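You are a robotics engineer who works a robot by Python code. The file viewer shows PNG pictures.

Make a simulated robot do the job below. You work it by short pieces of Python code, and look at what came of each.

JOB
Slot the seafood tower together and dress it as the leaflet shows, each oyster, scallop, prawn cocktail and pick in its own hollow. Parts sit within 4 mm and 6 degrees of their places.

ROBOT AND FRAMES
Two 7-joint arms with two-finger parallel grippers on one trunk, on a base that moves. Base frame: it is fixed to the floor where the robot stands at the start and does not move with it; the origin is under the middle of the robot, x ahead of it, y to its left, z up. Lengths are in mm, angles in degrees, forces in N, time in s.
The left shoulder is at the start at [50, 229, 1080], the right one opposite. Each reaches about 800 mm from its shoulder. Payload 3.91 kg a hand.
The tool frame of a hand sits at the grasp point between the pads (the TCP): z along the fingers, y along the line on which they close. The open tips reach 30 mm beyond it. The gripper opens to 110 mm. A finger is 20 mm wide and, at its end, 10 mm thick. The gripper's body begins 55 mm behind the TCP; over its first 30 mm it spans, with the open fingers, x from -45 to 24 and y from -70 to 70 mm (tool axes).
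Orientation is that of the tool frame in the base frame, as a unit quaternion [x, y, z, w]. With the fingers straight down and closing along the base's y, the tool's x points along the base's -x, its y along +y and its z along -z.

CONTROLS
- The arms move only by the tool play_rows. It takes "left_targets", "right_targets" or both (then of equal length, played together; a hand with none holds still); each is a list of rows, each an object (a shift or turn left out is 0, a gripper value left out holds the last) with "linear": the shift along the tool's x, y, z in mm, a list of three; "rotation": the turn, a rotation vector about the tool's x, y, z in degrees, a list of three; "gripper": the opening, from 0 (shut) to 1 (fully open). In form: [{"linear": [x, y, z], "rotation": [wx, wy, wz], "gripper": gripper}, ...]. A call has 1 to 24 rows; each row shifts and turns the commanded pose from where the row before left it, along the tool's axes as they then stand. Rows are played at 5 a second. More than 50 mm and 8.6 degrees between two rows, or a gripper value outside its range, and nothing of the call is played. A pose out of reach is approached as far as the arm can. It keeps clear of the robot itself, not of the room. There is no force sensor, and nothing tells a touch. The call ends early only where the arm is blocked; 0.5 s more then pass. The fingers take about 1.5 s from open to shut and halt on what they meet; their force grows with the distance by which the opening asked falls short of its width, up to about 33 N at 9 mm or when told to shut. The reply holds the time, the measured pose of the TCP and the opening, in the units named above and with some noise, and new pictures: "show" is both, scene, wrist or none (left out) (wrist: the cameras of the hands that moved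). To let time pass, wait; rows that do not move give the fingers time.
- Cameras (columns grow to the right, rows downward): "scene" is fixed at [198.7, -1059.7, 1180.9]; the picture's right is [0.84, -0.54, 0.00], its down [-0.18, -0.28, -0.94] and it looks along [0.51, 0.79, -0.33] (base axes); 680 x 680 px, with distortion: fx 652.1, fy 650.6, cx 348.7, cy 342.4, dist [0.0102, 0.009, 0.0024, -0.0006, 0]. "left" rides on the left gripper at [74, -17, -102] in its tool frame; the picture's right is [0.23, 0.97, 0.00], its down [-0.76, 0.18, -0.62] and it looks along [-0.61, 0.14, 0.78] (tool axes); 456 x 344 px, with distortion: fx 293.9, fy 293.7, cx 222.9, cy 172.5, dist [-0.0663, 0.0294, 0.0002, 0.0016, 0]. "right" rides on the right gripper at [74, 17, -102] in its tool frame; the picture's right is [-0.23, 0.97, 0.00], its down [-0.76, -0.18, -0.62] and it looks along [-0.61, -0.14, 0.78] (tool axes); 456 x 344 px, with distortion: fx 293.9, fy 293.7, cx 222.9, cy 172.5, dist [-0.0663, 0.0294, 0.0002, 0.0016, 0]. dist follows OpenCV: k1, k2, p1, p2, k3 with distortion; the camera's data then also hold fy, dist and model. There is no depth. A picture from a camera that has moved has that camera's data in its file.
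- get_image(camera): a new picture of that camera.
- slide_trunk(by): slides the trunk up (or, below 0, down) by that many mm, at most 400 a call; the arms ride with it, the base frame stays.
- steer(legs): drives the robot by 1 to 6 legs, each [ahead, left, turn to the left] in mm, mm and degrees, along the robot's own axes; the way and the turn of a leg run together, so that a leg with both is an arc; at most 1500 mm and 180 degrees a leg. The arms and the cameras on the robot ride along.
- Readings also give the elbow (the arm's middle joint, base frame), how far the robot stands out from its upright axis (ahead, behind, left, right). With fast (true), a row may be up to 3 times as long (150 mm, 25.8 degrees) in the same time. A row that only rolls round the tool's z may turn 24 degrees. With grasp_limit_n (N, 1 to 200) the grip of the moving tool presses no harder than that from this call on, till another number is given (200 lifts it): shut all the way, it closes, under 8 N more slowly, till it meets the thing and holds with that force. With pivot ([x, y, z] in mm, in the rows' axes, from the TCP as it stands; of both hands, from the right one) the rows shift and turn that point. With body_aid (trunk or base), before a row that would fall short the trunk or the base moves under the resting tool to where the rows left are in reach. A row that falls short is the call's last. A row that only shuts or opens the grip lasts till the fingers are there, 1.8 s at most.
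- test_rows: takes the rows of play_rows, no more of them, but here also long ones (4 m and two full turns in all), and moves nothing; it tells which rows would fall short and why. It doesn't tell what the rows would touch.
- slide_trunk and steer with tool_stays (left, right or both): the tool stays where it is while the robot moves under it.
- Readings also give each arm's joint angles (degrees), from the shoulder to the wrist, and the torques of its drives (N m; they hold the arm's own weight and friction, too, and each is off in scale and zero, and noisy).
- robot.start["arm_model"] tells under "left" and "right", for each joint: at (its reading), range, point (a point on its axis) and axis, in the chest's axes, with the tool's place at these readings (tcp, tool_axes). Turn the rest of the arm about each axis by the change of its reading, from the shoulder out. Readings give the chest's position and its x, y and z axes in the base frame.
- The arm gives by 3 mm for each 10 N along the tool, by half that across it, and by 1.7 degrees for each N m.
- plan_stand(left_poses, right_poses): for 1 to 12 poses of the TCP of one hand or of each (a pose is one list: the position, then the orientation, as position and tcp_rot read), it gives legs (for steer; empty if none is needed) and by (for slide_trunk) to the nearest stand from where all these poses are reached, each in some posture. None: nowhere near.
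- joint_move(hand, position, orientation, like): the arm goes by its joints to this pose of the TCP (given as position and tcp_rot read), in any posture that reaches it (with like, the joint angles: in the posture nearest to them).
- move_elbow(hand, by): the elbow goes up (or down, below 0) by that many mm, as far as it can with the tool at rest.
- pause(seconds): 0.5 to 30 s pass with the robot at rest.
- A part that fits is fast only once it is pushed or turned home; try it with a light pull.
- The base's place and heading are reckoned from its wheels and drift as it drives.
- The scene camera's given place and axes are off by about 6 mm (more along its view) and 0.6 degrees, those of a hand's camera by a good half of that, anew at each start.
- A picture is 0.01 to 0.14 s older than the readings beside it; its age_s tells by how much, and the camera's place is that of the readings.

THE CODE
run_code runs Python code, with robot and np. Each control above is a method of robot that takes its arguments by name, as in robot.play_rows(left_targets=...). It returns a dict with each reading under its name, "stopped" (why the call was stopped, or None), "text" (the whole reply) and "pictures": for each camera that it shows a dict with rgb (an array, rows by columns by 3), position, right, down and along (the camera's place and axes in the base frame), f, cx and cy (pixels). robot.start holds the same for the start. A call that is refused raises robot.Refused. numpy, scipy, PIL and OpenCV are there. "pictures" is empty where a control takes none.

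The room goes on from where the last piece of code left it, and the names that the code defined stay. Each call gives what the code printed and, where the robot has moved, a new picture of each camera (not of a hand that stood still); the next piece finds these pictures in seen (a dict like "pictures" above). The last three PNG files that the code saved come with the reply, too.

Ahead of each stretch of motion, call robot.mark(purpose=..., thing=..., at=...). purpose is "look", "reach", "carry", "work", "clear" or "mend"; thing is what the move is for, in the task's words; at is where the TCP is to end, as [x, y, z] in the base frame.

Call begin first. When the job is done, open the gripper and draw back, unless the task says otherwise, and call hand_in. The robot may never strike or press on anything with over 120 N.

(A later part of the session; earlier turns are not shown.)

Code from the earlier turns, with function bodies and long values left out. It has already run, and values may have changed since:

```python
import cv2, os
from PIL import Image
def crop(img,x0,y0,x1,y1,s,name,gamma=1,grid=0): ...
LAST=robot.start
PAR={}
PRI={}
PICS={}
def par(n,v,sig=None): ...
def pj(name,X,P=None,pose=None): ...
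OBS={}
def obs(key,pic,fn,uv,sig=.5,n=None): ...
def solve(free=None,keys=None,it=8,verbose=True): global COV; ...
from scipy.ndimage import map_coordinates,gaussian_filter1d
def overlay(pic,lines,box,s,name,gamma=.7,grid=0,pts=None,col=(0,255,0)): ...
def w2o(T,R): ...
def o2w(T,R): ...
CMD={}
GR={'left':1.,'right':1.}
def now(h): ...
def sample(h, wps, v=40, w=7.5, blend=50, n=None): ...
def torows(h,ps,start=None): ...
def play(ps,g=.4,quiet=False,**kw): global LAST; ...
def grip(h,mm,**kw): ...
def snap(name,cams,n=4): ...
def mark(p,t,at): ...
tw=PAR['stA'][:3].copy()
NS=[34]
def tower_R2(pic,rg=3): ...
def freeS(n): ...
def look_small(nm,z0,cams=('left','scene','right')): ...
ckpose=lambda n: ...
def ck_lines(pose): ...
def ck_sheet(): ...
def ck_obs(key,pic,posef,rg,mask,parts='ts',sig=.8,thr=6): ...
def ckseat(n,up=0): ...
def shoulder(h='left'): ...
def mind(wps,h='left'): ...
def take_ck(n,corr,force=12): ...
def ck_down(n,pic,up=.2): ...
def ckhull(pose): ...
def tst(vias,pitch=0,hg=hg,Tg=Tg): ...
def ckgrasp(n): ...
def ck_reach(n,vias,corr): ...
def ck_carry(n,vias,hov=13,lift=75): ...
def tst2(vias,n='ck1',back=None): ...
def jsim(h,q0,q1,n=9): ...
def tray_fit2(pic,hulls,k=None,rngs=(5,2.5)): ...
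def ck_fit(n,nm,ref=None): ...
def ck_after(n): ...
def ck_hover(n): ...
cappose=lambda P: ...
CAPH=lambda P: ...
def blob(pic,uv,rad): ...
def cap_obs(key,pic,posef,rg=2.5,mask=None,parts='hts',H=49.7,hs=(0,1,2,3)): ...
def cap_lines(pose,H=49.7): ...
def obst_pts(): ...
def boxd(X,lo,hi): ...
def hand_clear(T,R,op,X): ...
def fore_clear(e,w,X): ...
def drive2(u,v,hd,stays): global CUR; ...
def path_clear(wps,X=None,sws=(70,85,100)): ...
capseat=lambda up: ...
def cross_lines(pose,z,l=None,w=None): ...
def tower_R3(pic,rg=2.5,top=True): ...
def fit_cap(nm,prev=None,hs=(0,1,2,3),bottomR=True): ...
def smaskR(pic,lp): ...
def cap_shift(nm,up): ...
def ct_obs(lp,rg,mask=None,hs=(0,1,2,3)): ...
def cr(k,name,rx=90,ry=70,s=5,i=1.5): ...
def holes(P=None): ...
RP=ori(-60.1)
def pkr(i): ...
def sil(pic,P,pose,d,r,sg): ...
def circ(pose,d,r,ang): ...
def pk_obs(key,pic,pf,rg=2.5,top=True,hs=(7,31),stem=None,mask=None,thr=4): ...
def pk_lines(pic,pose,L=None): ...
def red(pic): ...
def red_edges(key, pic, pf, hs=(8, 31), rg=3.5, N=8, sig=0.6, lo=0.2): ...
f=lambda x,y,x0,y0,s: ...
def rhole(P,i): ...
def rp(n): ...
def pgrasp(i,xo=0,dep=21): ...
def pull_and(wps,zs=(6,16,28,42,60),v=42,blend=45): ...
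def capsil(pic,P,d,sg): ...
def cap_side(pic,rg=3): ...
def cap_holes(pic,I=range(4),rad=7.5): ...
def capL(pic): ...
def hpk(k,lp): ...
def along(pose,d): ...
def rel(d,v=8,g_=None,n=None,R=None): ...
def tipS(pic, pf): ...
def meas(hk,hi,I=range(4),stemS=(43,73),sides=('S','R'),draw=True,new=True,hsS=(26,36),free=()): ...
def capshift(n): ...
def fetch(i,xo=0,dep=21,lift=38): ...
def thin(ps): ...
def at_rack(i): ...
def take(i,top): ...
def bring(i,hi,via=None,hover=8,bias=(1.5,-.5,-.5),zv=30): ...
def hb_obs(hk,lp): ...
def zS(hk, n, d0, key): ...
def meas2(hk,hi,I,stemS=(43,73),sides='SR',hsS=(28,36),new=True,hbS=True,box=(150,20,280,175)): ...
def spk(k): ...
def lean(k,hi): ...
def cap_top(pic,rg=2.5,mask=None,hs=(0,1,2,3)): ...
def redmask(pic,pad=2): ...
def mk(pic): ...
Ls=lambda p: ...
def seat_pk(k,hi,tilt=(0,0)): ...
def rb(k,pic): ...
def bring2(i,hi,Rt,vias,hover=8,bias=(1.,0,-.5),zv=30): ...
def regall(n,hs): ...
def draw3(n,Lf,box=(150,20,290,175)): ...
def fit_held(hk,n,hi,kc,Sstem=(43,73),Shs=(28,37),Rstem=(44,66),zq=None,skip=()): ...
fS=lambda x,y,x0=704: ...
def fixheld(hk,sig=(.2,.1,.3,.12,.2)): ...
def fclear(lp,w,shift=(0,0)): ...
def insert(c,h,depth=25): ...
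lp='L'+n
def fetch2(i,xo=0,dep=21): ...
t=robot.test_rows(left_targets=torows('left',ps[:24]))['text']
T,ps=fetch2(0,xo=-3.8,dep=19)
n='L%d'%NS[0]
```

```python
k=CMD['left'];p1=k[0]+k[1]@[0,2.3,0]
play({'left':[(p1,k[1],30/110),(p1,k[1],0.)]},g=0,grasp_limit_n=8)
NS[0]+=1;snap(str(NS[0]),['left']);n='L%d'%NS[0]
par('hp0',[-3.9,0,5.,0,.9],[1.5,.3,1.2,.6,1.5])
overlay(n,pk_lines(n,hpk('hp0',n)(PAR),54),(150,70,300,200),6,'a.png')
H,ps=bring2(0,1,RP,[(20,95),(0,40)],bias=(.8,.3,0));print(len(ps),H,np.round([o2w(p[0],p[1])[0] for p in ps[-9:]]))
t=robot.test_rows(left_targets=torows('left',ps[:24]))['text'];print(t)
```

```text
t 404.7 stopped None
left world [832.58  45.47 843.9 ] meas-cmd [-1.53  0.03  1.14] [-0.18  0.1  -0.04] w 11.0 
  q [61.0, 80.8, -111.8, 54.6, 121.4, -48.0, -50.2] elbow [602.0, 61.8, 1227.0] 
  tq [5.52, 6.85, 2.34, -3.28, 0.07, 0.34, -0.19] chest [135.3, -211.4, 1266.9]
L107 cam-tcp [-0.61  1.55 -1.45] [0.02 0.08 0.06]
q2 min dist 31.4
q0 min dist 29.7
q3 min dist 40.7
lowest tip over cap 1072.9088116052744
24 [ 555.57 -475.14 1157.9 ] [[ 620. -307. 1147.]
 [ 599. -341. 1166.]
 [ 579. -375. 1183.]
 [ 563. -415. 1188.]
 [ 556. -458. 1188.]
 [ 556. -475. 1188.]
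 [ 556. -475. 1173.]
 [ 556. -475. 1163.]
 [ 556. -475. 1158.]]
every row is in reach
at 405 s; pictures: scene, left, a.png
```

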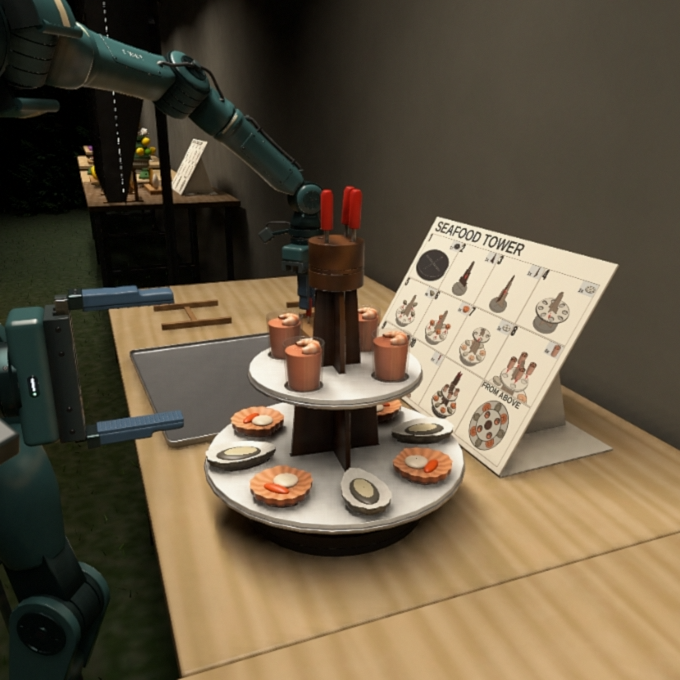

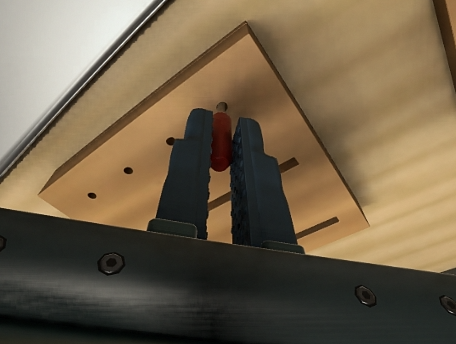

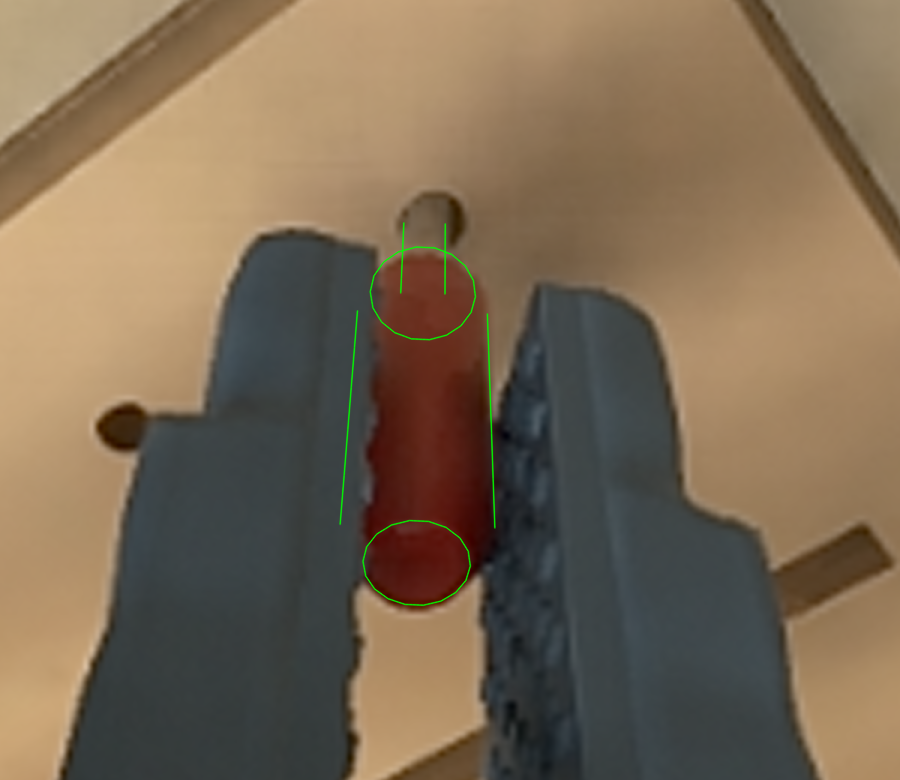

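```python
mark('carry','pick',H-[0,0,33]);play({'left':ps})
NS[0]+=1;snap(str(NS[0]),['left','scene','right']);n=str(NS[0]);lp='L'+n;CT0=PAR['CT'].copy()
kc=regall(n,(1,));pf=hpk('hp0',lp);draw3(n,lambda p:pk_lines(p,pf(PAR))+capL(p)[3:],box=(160,50,300,205))
```

```text
t 409.9 stopped None
left world [ 553.93 -475.13 1157.1 ] meas-cmd [-1.64  0.03 -0.8 ] [-0.16 -0.04  0.09] w 11.0 
  q [96.6, 32.8, -84.5, 94.4, 96.3, -98.5, 49.7] elbow [633.2, -197.9, 1301.9] 
  tq [13.8, -0.12, 5.46, -0.87, 0.13, 0.4, -0.13] chest [135.4, -211.4, 1267.2]
L108 cam-tcp [-0.58  2.3  -0.79] [-0.03  0.21  0.19]
R108 cam-tcp [ 0.88  3.57 -0.45] [-0.03  0.12 -0.04]
rms px: {'cs-1S108': 0.86}
CT [ 565.23 -494.3  1064.9    -0.01    0.04    0.34] pL [-1.35 -1.18 -0.12 -0.01  0.   -0.01]
at 410 s; pictures: scene, left, a.png
```

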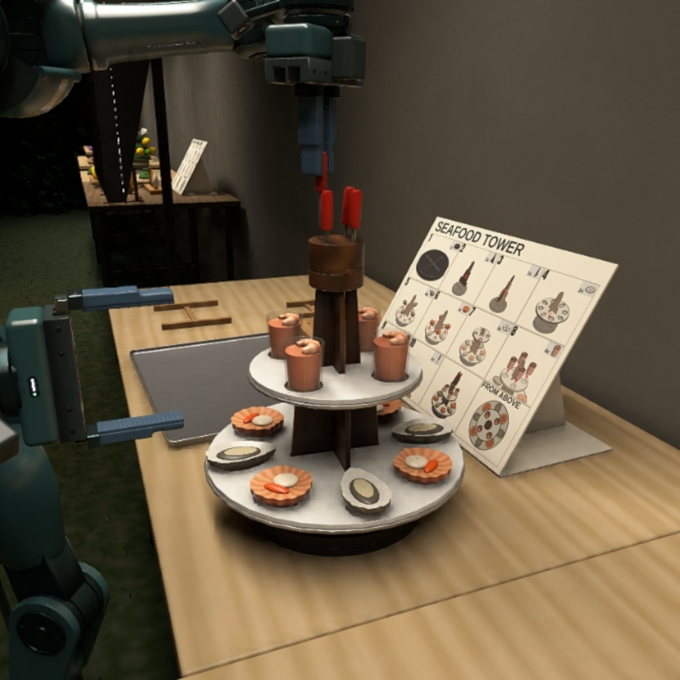

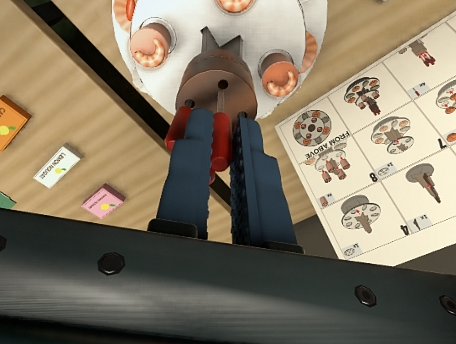

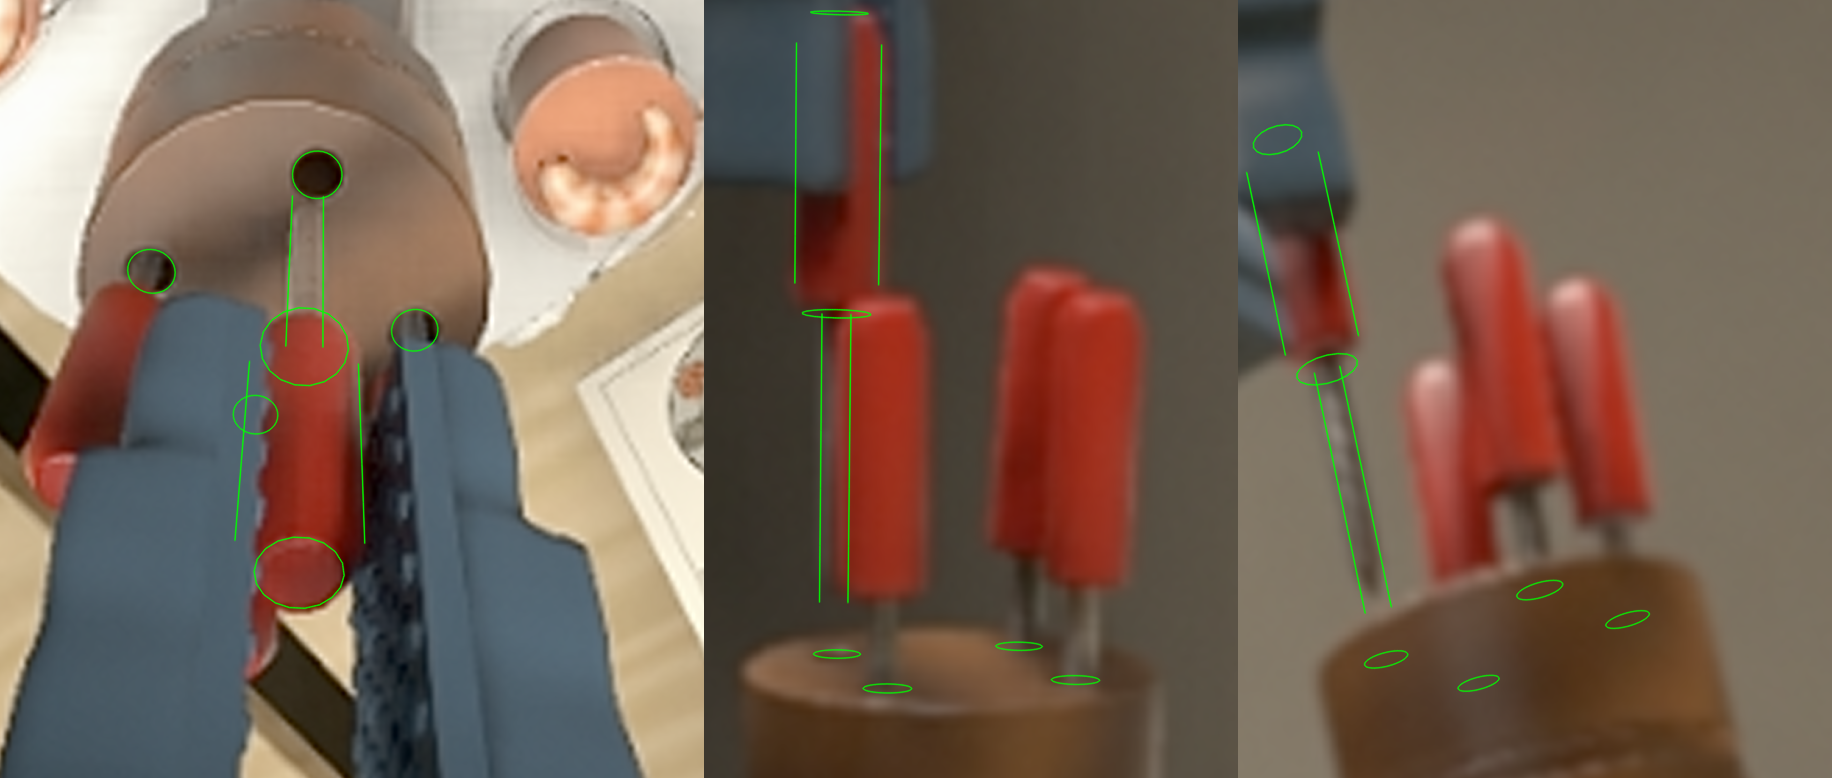

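```python
hk='hp0';pf=hpk(hk,lp)
for it in range(4):
    ks=pk_obs(hk,'S'+n,pf,rg=1.8,top=False,hs=(27,36),stem=None,thr=2.2)
    kr=pk_obs(hk,'R'+n,pf,rg=2.6,top=False,hs=(26,36),stem=(44,72),thr=2.)
    for k in kr: OBS[k]['sig']=1.2
    ks+=kr+pk_obs(hk,lp,pf,rg=1.8,top=True,hs=None,stem=(56,74),thr=2.5)+hb_obs(hk,lp)
    obs(hk+'zS'+n,'S'+n,lambda P:along(pf(P),P['pkd'][2]),fS(830,306),.4,np.array([[0,1.]]));ks+=[hk+'zS'+n]
    solve([hk,'p_'+lp,'CT'],kc+ks,verbose=it==3)
P_=pf(PAR);e=along(P_,80)-holes()[1];print(PAR[hk],e,RP.T@e,np.degrees(P_[1][:2,2]));draw3(n,lambda p:pk_lines(p,pf(PAR))+capL(p)[3:],box=(160,50,300,205))
print(fclear(lp,11,-e[:2]),fclear(lp,22,-e[:2]))
```

```text
rms px: {'ctpL108': 0.57, 'che1L108': 0.11, 'cs1S108': 0.49, 'cs-1S108': 0.87, 'hp0h1S108': 0.09, 'hp0h-1S108': 0.02, 'hp0h1R108': 0.76, 'hp0h-1R108': 0.45, 'hp0s1R108': 1.2, 'hp0s-1R108': 0.46, 'hp0tL108': 0.45, 'hp0s1L108': 0.18, 'hp0s-1L108': 0.21, 'hp0bL108': 0.13, 'hp0zS108': 0.15}
[-3.72 -0.    4.48 -0.15 -0.19] [-0.19 -1.69  8.39] [-1.37 -1.01 -8.39] [-0.21  0.14]
[('q2', array([-24.4, -22.9]), np.float64(10.8)), ('q0', array([-28.2,  18.6]), np.float64(12.9)), ('q3', array([-44.8,  -1.3]), np.float64(29.4))] [('q2', array([-24.4, -22.9]), np.float64(8.9)), ('q0', array([-28.2,  18.6]), np.float64(12.5)), ('q3', array([-44.8,  -1.3]), np.float64(30.4))]
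at 410 s; pictures: a.png
```

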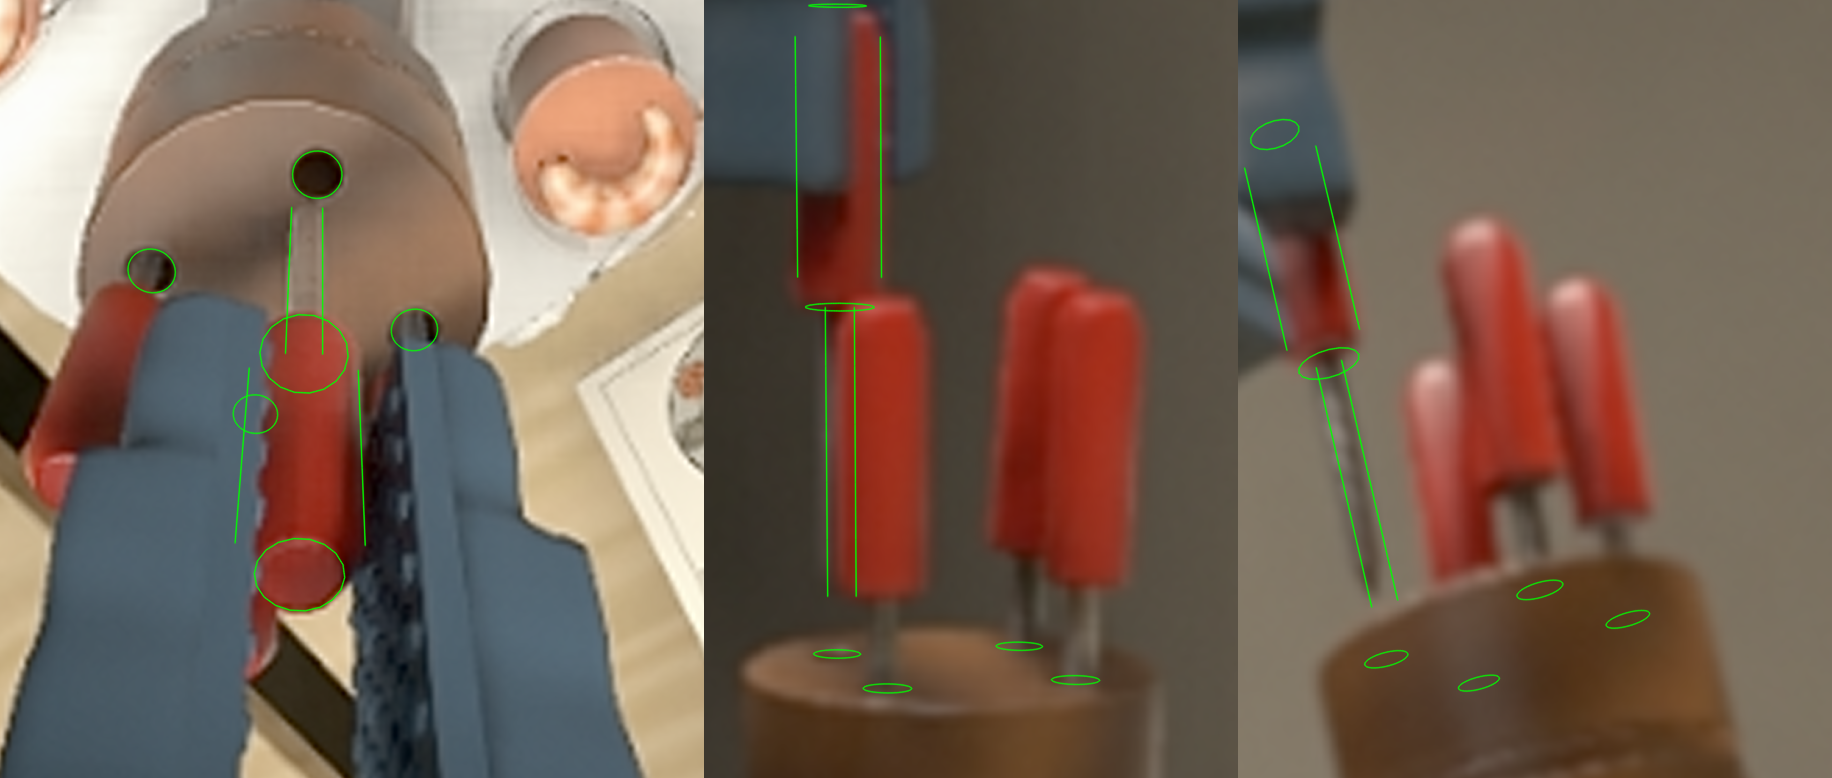

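```python
PAR['hp0'][4]=.3;fixheld('hp0',(.2,.1,.3,.12,.4))
insert([.5,.8],8.4,25.3)
NS[0]+=1;snap(str(NS[0]),['left','scene','right']);n=str(NS[0]);lp='L'+n;CT0=PAR['CT'].copy()
kc=regall(n,(1,));pf=hpk('hp0',lp);P_=pf(PAR);e=along(P_,80)-holes()[1];print(e,RP.T@e);draw3(n,lambda p:pk_lines(p,pf(PAR),55)+capL(p)[3:],box=(160,50,300,205))
crop(PICS[lp],200,90,245,130,16,'b.png',.7)
```

```text
t 412.4 stopped None
left world [ 555.21 -474.11 1124.8 ] meas-cmd [-0.19  0.23  0.92] [-0.04  0.07  0.05] w 11.0 
  q [93.2, 33.7, -85.9, 95.5, 93.3, -95.6, 49.6] elbow [632.1, -194.9, 1283.1] 
  tq [13.62, 0.74, 5.94, -0.53, -0.08, 0.36, -0.11] chest [135.3, -211.4, 1267.2]
L109 cam-tcp [-1.18  1.53 -0.35] [-0.09  0.15  0.17]
R109 cam-tcp [ 0.88  3.57 -0.45] [-0.02  0.11 -0.02]
rms px: {'che1L109': 0.57, 'cs-1S109': 0.79}
CT [ 565.45 -494.39 1064.92   -0.02    0.02    0.37] pL [-0.83 -0.6  -0.42  0.   -0.01 -0.  ]
[  0.91   0.14 -24.85] [-0.33  0.86 24.85]
at 412 s; pictures: scene, left, a.png, b.png
```

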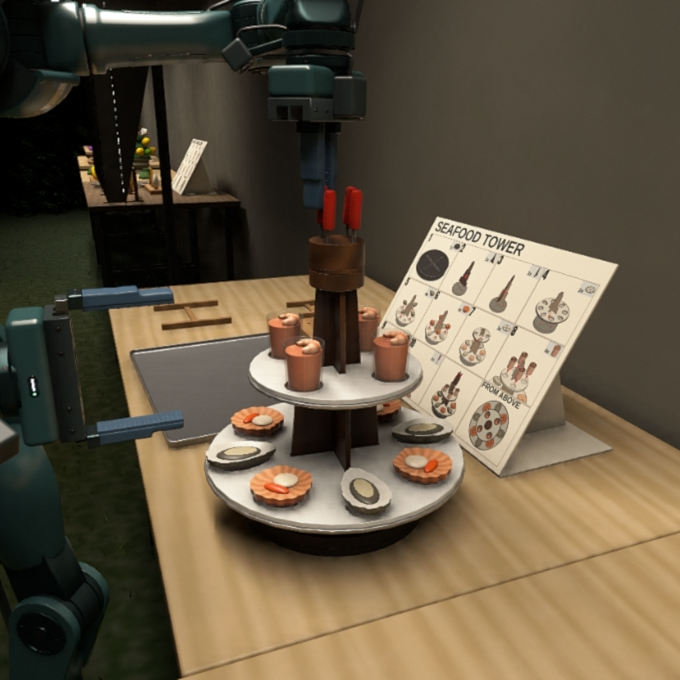

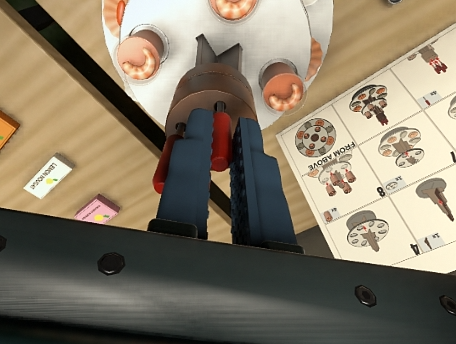

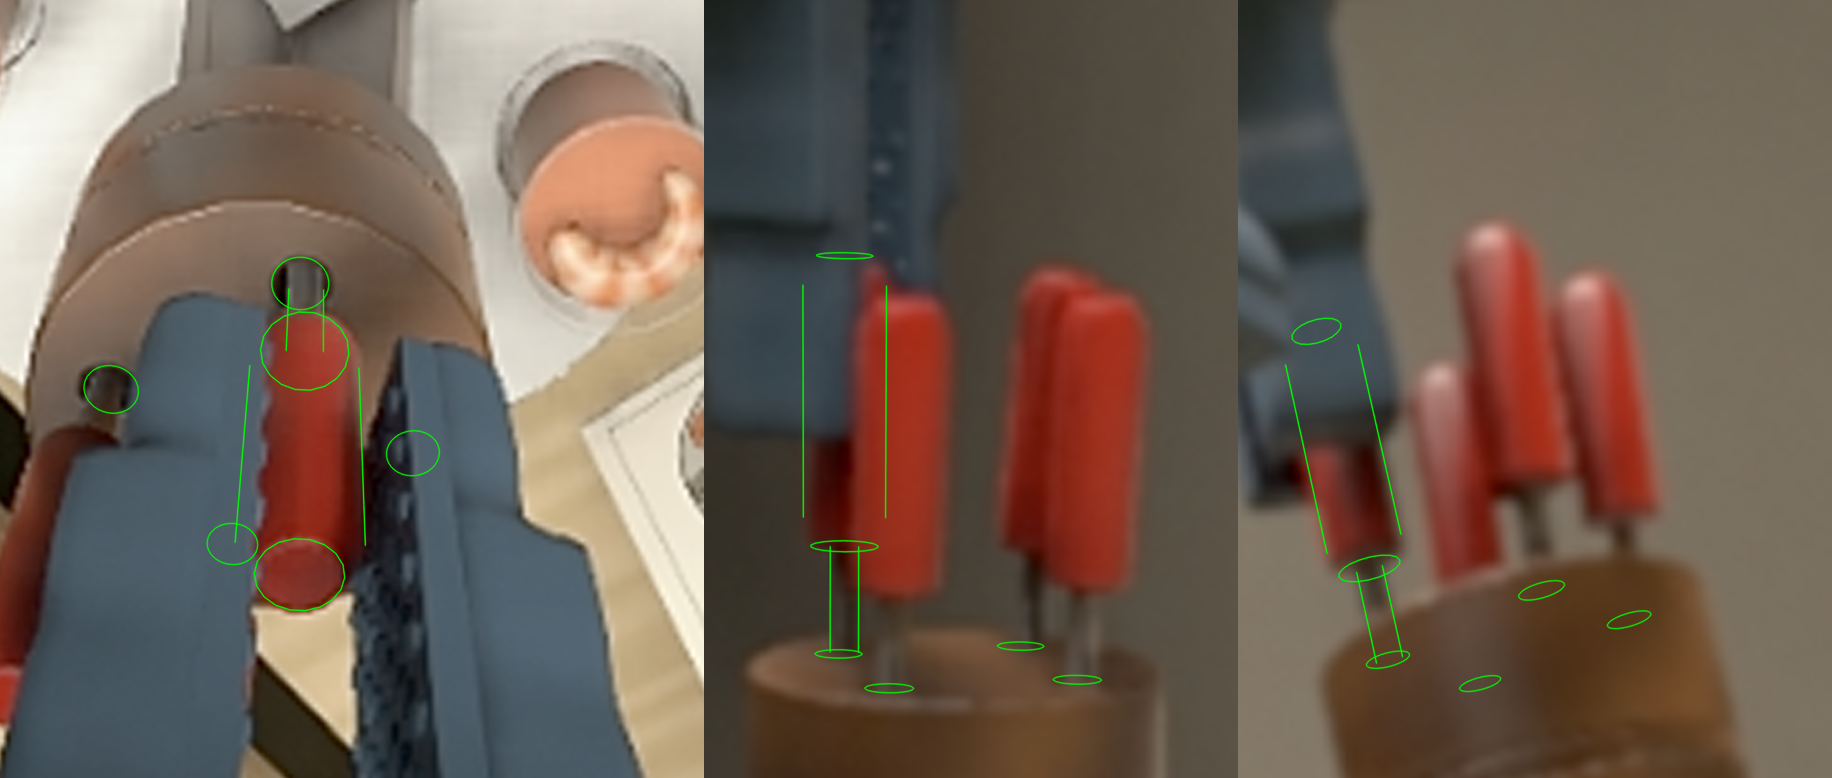

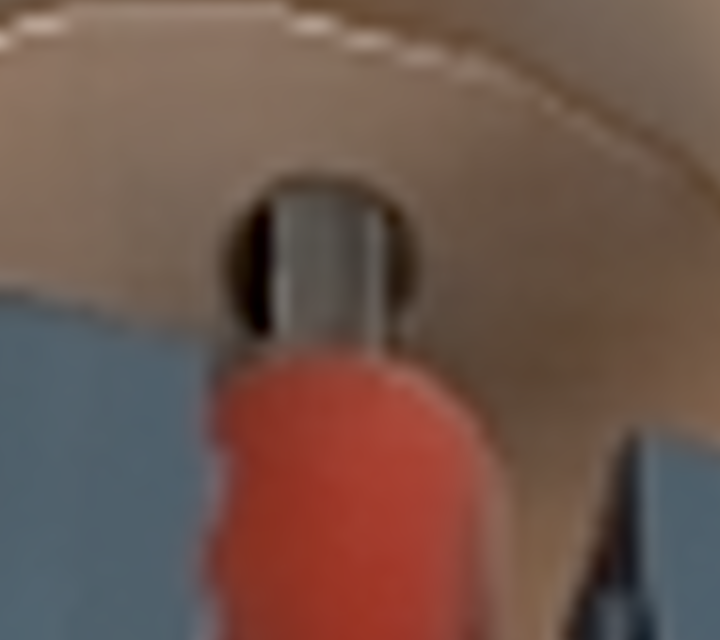

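```python
mark('clear','pick',now('left')[0]+[-40,70,85]);grip('left',24,g=0,quiet=True)
NS[0]+=1;snap(str(NS[0]),['left','scene','right'],n=8)
NS[0]+=1;snap(str(NS[0]),['left','scene','right']);n=str(NS[0]);lp='L'+n;CT0=PAR['CT'].copy();kc=regall(n,(1,))
seat_pk('q1',1)
for q,hi in(('q2',2),('q0',0),('q3',3)): tl=PAR[q][3:].copy();seat_pk(q,hi);PAR[q][3:]=tl
draw3(n,lambda p:sum([pk_lines(p,spk(q)(PAR),52) for q in('q1',)],[])+capL(p)[3:],box=(150,70,290,225))
```

```text
L110 cam-tcp [-1.18  1.53 -0.35] [-0.09  0.16  0.15]
R110 cam-tcp [ 0.9   3.57 -0.55] [-0.02  0.11 -0.02]
L111 cam-tcp [-1.18  1.53 -0.35] [-0.09  0.16  0.15]
R111 cam-tcp [ 0.9   3.57 -0.55] [-0.02  0.11 -0.02]
rms px: {'che1L111': 0.79, 'cs-1S111': 0.69}
CT [ 565.5  -494.4  1064.92   -0.03    0.02    0.58] pL [-0.48 -0.15  0.34  0.   -0.01 -0.  ]
at 413 s; pictures: scene, left, a.png
```

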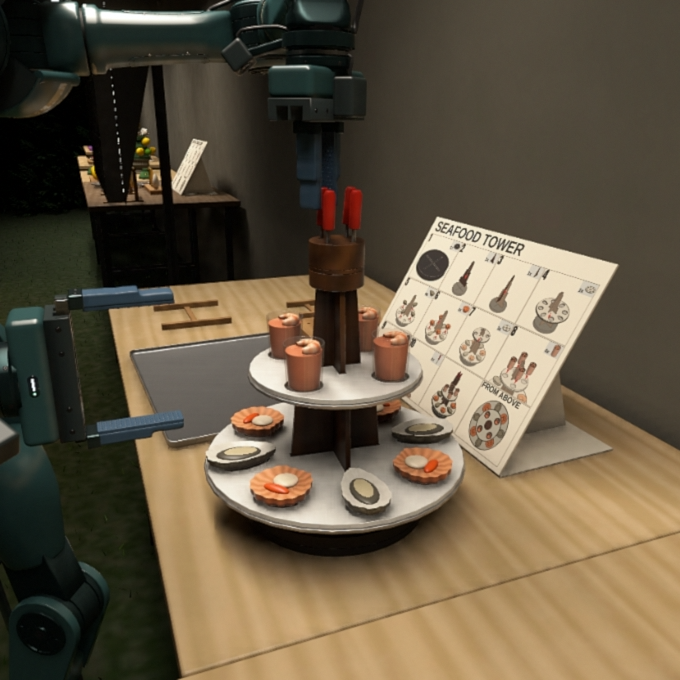

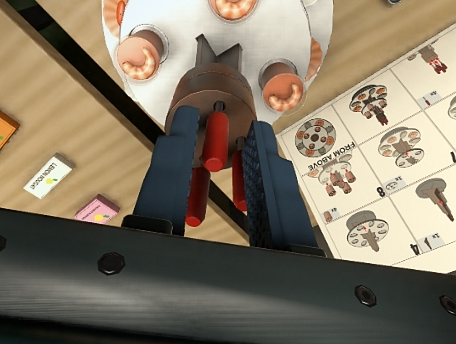

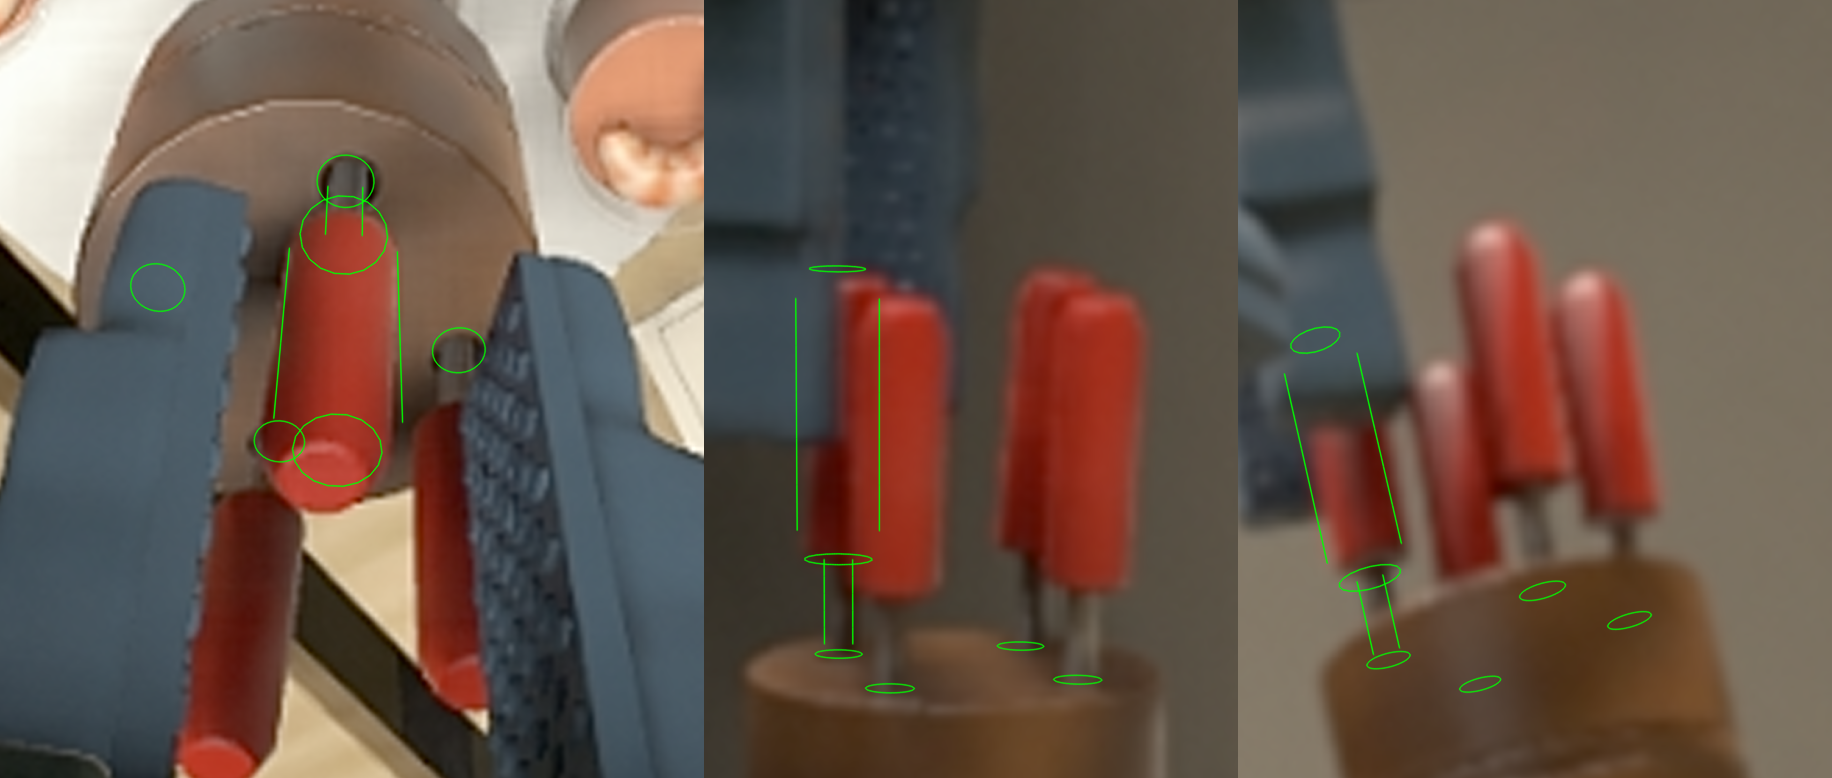

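```python
T0,R0=now('left');Tr,Rr=now('right');g0=GR['left']
E=T0+[-40,70,88]
k=CMD['left'];pl=[(k[0]+[0,0,z],k[1],g0) for z in (8,22)];CMD['left']=(pl[-1][0],pl[-1][1])
try: pl+=sample('left',[(T0+[0,0,58],R0,g0),(E,R0,1.)],v=22,blend=20)
finally: CMD['left']=k
pr=sample('right',[(Tr-Rr[:,2]*90,Rr)],n=len(pl));print(len(pl),len(pr),np.round([np.r_[o2w(p[0],p[1])[0],p[2]*110] for p in pl]))
t=robot.test_rows(left_targets=torows('left',pl),right_targets=torows('right',pr))['text'];print(t)
if 'every' in t and 'short' not in t:
    mark('clear','pick',E);play({'left':pl,'right':pr})
    NS[0]+=1;snap(str(NS[0]),['left','scene','right'],n=6);n=str(NS[0]);lp='L'+n
    crop(PICS[lp],0,0,456,260,3,'a.png',.9);crop(PICS['S'+n],190,160,490,570,2.8,'b.png',.8);Image.fromarray(np.rot90(crop(PICS['R'+n],60,0,456,230,3,None,.8),-1)).save('c.png')
```

```text
9 9 [[ 555. -474. 1132.   24.]
 [ 555. -474. 1146.   24.]
 [ 555. -474. 1158.   24.]
 [ 554. -472. 1177.   24.]
 [ 548. -461. 1188.   41.]
 [ 538. -444. 1195.   61.]
 [ 529. -428. 1202.   82.]
 [ 519. -411. 1209.  102.]
 [ 515. -404. 1212.  110.]]
every row is in reach
t 415.2 stopped None
left world [ 516.23 -406.02 1211.3 ] meas-cmd [ 0.79 -1.7  -0.58] [ 0.16 -0.04  0.05] w 109.9 
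  q [102.7, 40.8, -80.2, 110.2, 105.6, -103.4, 59.7] elbow [640.2, -149.4, 1324.5] 
  tq [12.13, -0.98, 5.25, -2.24, 0.13, 0.27, -0.17] chest [135.9, -210.9, 1269.4]
right world [ 267.29 -487.39  969.8 ] meas-cmd [ 0.59  0.46 -1.6 ] [-0.05  0.06 -0.06] w 109.7 
  q [11.8, 57.1, -84.7, 126.1, -91.3, -47.6, 26.6] elbow [-161.4, -596.0, 1085.6] 
  tq [4.31, 4.26, 3.03, 5.1, -1.08, -0.6, -0.04] chest [135.9, -210.9, 1269.4]
L112 cam-tcp [-0.87  1.49 -1.85] [ 0.04 -0.09  0.19]
R112 cam-tcp [0.48 0.37 0.99] [-0.11  0.13 -0.07]
at 415 s; pictures: scene, right, left, a.png, b.png, c.png
```

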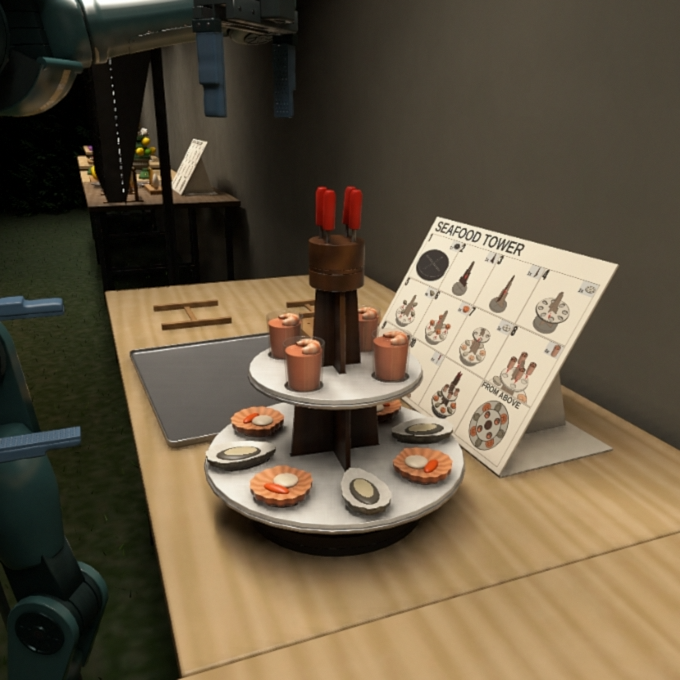

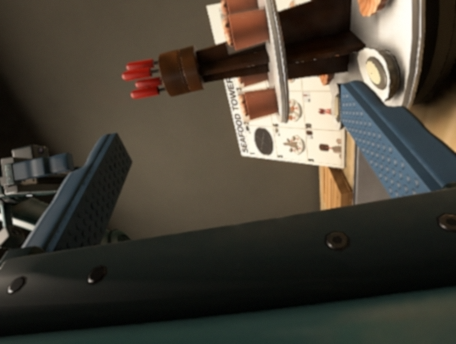

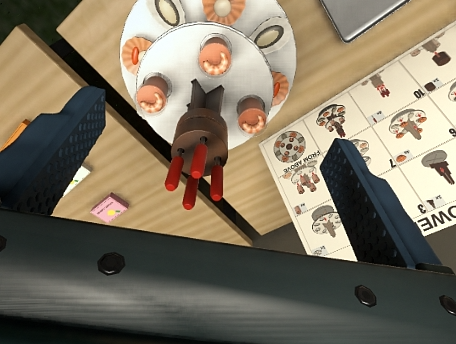

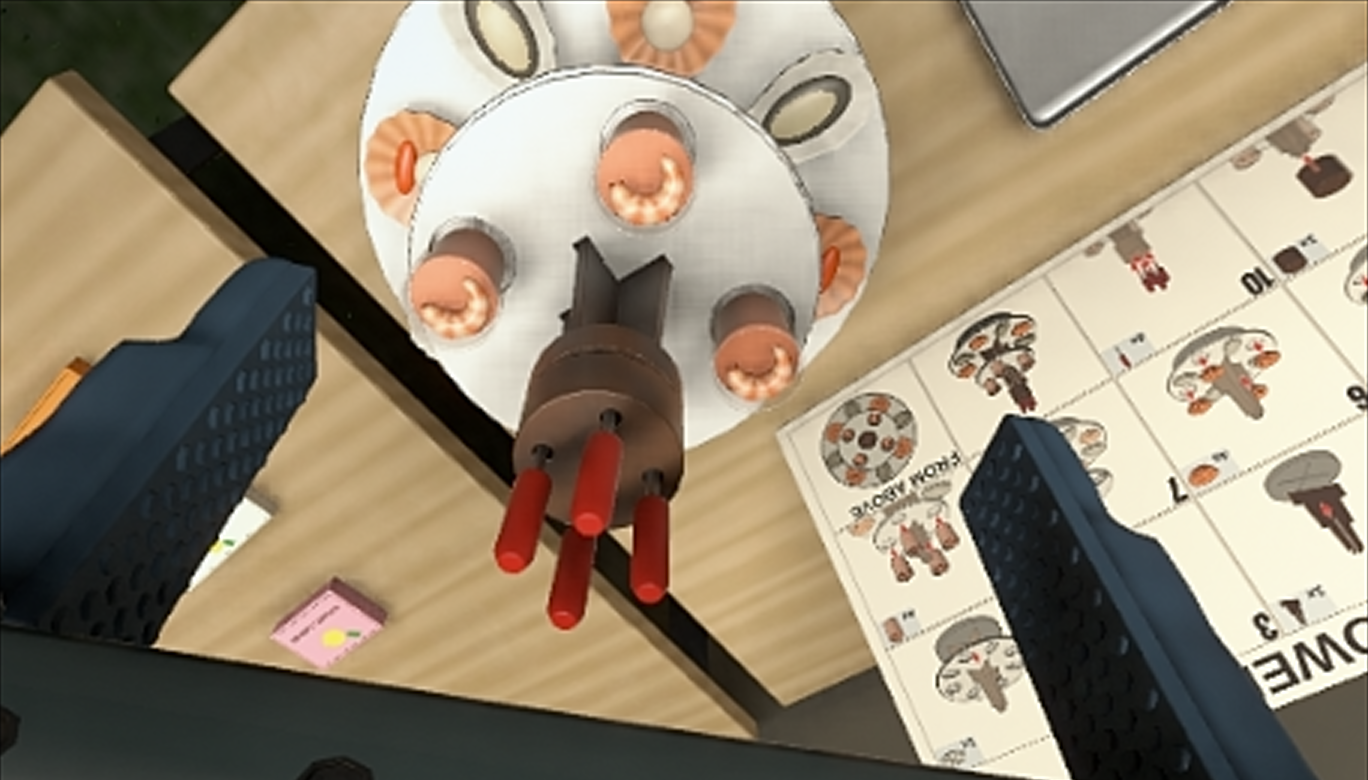

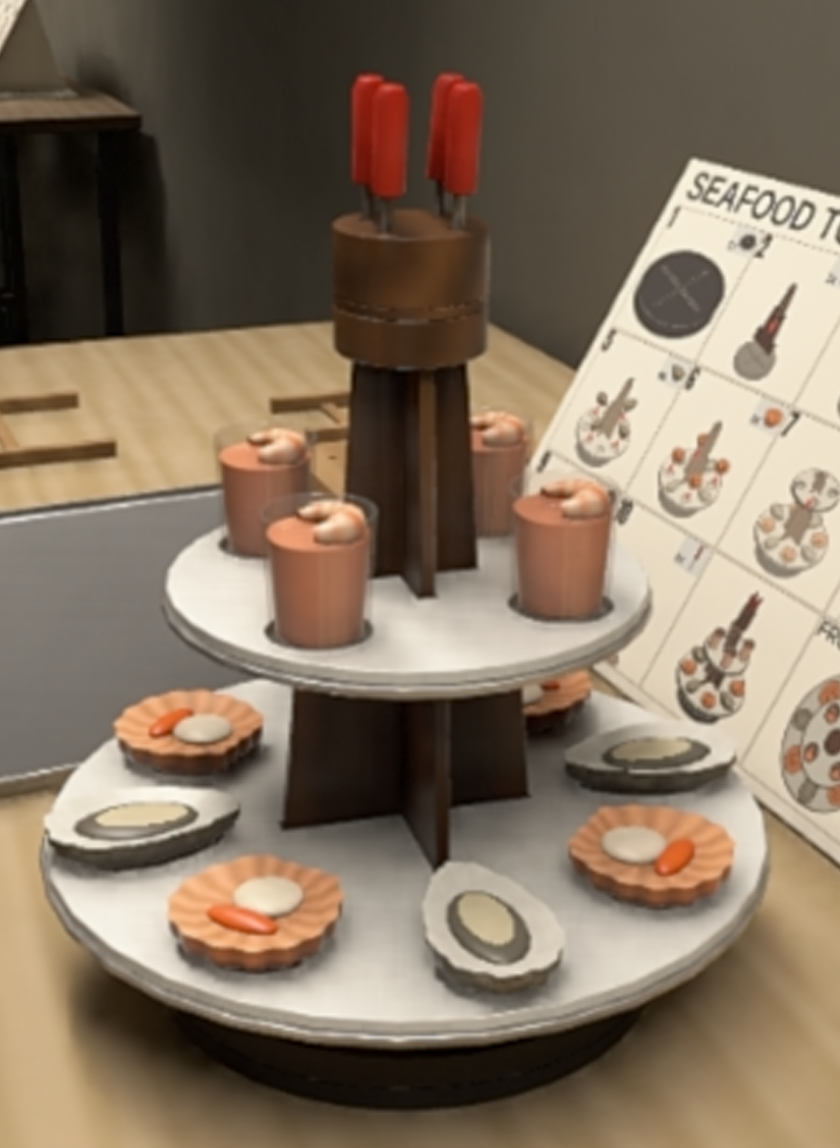

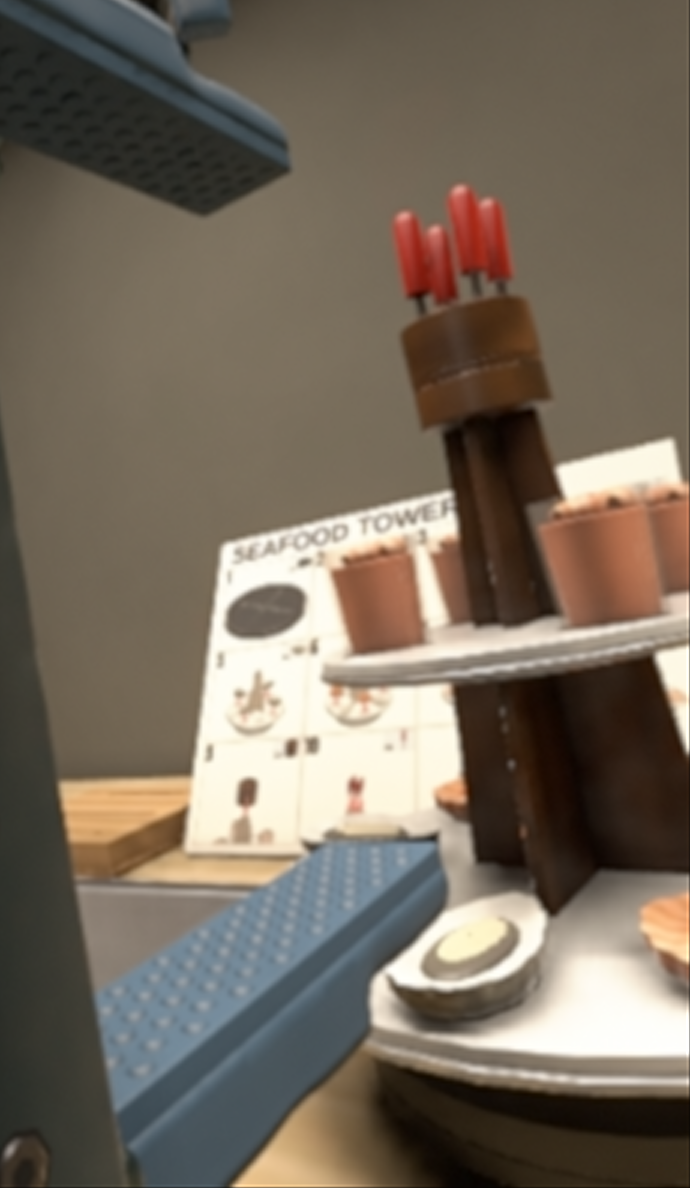

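```python
CT0=PAR['CT'].copy();kc=regall(n,(1,))
f3=lambda x,y:(x/3-.5,y/3-.5)
for q,hi,uv in(('q1',1,(589,523)),('q2',2,(513,561)),('q3',3,(564,620)),('q0',0,(650,593))):
    seat_pk(q,hi);PRI[q][1][2]=.7;obs(q+'T'+lp,lp,lambda P,q=q:spk(q)(P)[0],f3(*uv),.7);solve([q],[q+'T'+lp],verbose=False)
def side(ks,pic,right): 
    ks=sorted(ks,key=lambda k:pj(pic,OBS[k]['fn'](PAR))[:,0].mean());return ks[-1:] if right else ks[:1]
Sn='S'+n
for it in range(4):
    ks=[q+'T'+lp for q in('q0','q1','q2','q3')]
    for q in('q0','q1','q2','q3'):
        ks+=pk_obs(q,lp,spk(q),rg=2,hs=(9,34),top=False)
        kk=pk_obs(q,Sn,spk(q),rg=2,top=False,hs=(9,36),thr=2);ks+=side(kk,Sn,q in('q2','q3'))
        ks+=[k for k in pk_obs(q,Sn,spk(q),rg=1.5,top=False,hs=None,stem=(42,47),thr=2) if q in('q2','q3')]
        if it==0:
            P_=spk(q)(PAR);d=np.arange(-4,4.01,.1);X=P_[0]-np.outer(d,P_[1][:,2]);u=pj(Sn,X);im=PICS[Sn]['rgb'].astype(float);v=map_coordinates(im[...,0]-im[...,1],[u[:,1],u[:,0]],order=1)
            print(q,'top edge offset',round(d[np.argmax(v>(v[:8].mean()+v[-8:].mean())/2)],1))
    solve(['q0','q1','q2','q3'],ks,verbose=1.5 if it==3 else False)
for q,hi in(('q0',0),('q1',1),('q2',2),('q3',3)): lean(q,hi)
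print('cap vs axis',PAR['CT'][:2]-tw[:2],PAR['CT'][2:])
Lf=lambda p:sum([pk_lines(p,spk(q)(PAR),52) for q in('q0','q1','q2','q3')],[])
a=overlay(lp,Lf(lp),(155,120,240,215),8,None);b=overlay(Sn,Lf(Sn),(303,175,375,255),9.5,None);Image.fromarray(np.hstack([a[:758],b[:758]])).save('a.png')
A=PICS['S83']['rgb'].astype(np.float32).mean(2);B=PICS[Sn]['rgb'].astype(np.float32).mean(2)
for nm,(x0,y0,x1,y1) in dict(large=(205,410,465,530),small=(248,335,425,410),base=(240,520,440,560),leaflet=(440,230,620,470)).items():
    print(nm,np.round(cv2.phaseCorrelate(A[y0:y1,x0:x1].astype(np.float64),B[y0:y1,x0:x1].astype(np.float64),cv2.createHanningWindow((x1-x0,y1-y0),cv2.CV_64F))[0],2))
```

```text
rms px: {'che1L112': 0.53, 'cs-1S112': 0.71}
CT [ 565.56 -494.32 1064.92   -0.03    0.02    0.05] pL [-1.31 -0.99 -0.35 -0.01  0.02 -0.01]
q0 top edge offset 0.3
q1 top edge offset 0.0
q2 top edge offset 0.0
q3 top edge offset -0.9
rms px: {}
q0 lean 3.1 deg towards -55 tip [  0.13  -0.17 -26.53] rim [ 0.96 -1.36] mid [ 1.36 -1.92] top [ 2.65 -3.74 53.35]
q1 lean 2.0 deg towards -114 tip [ -0.23  -0.19 -26.53] rim [-0.6  -1.02] mid [-0.78 -1.41] top [-1.35 -2.69 53.42]
q2 lean 3.3 deg towards -93 tip [ -0.33   0.55 -27.05] rim [-0.41 -0.99] mid [-0.44 -1.72] top [-0.55 -4.1  52.81]
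q3 lean 3.5 deg towards -104 tip [  0.49  -0.06 -26.88] rim [ 0.09 -1.64] mid [-0.09 -2.38] top [-0.7  -4.82 52.97]
cap vs axis [0.47 0.22] [1064.92   -0.03    0.02    0.05]
large [0.03 0.  ]
small [0.1 0.5]
base [ 0.06 -0.03]
leaflet [-0. -0.]
at 415 s; pictures: a.png
```

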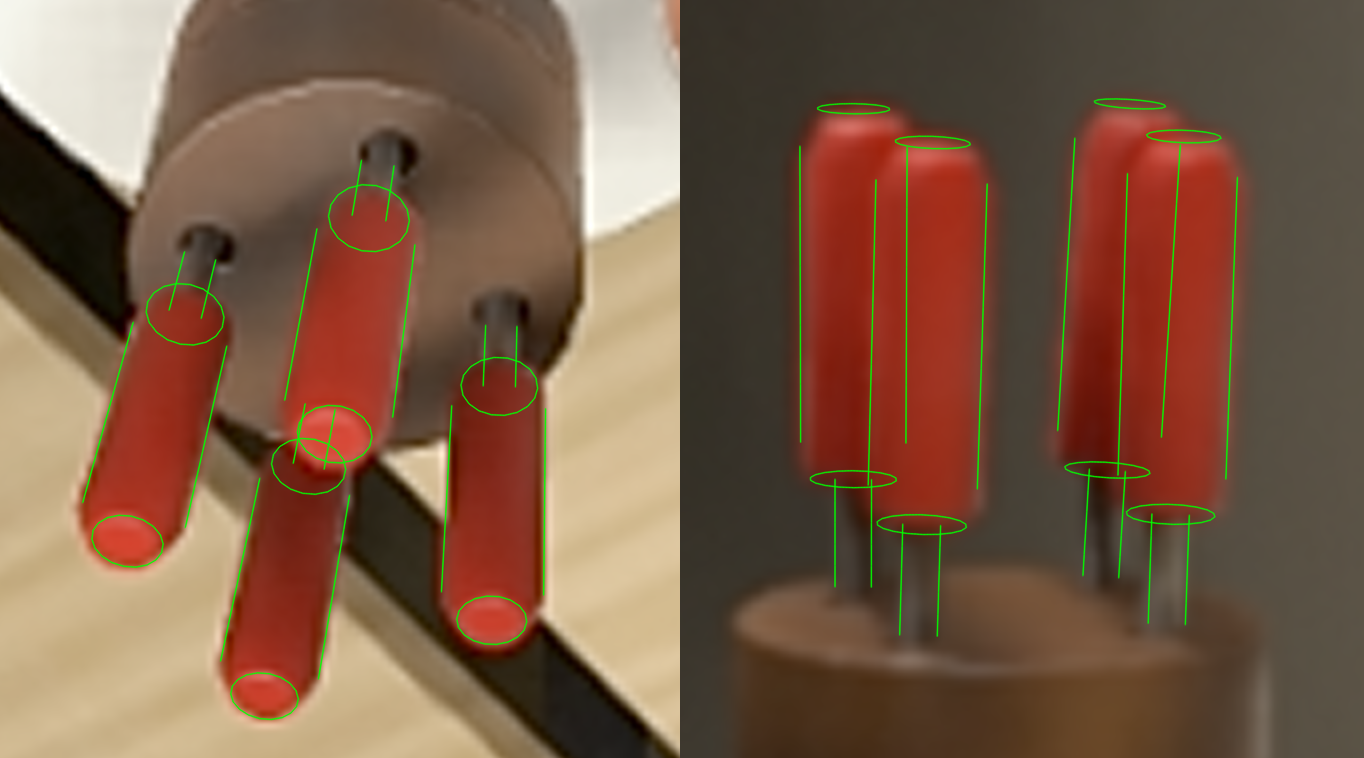

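```python
for (x0,y0,x1,y1) in ((248,332,428,412),(262,346,326,410),(360,330,424,394)):
    w=cv2.createHanningWindow((x1-x0,y1-y0),cv2.CV_64F);print(np.round(cv2.phaseCorrelate(A[y0:y1,x0:x1].astype(np.float64),B[y0:y1,x0:x1].astype(np.float64),w)[0],2))
print(LAST['left_gripper_width'],LAST['right_gripper_width'],[round(float(np.linalg.norm(now(h)[0][:2]-tw[:2]))) for h in('left','right')],now('left')[0][2])
```

```text
[ 0.09 -0.04]
[ 0.17 -0.05]
[ 0.04 -0.04]
109.9 109.7 [102, 298] 1211.6476191933705
at 415 s; pictures: none, as the robot has not moved
```

Request:
hand_in()

```text
Handed in.
```

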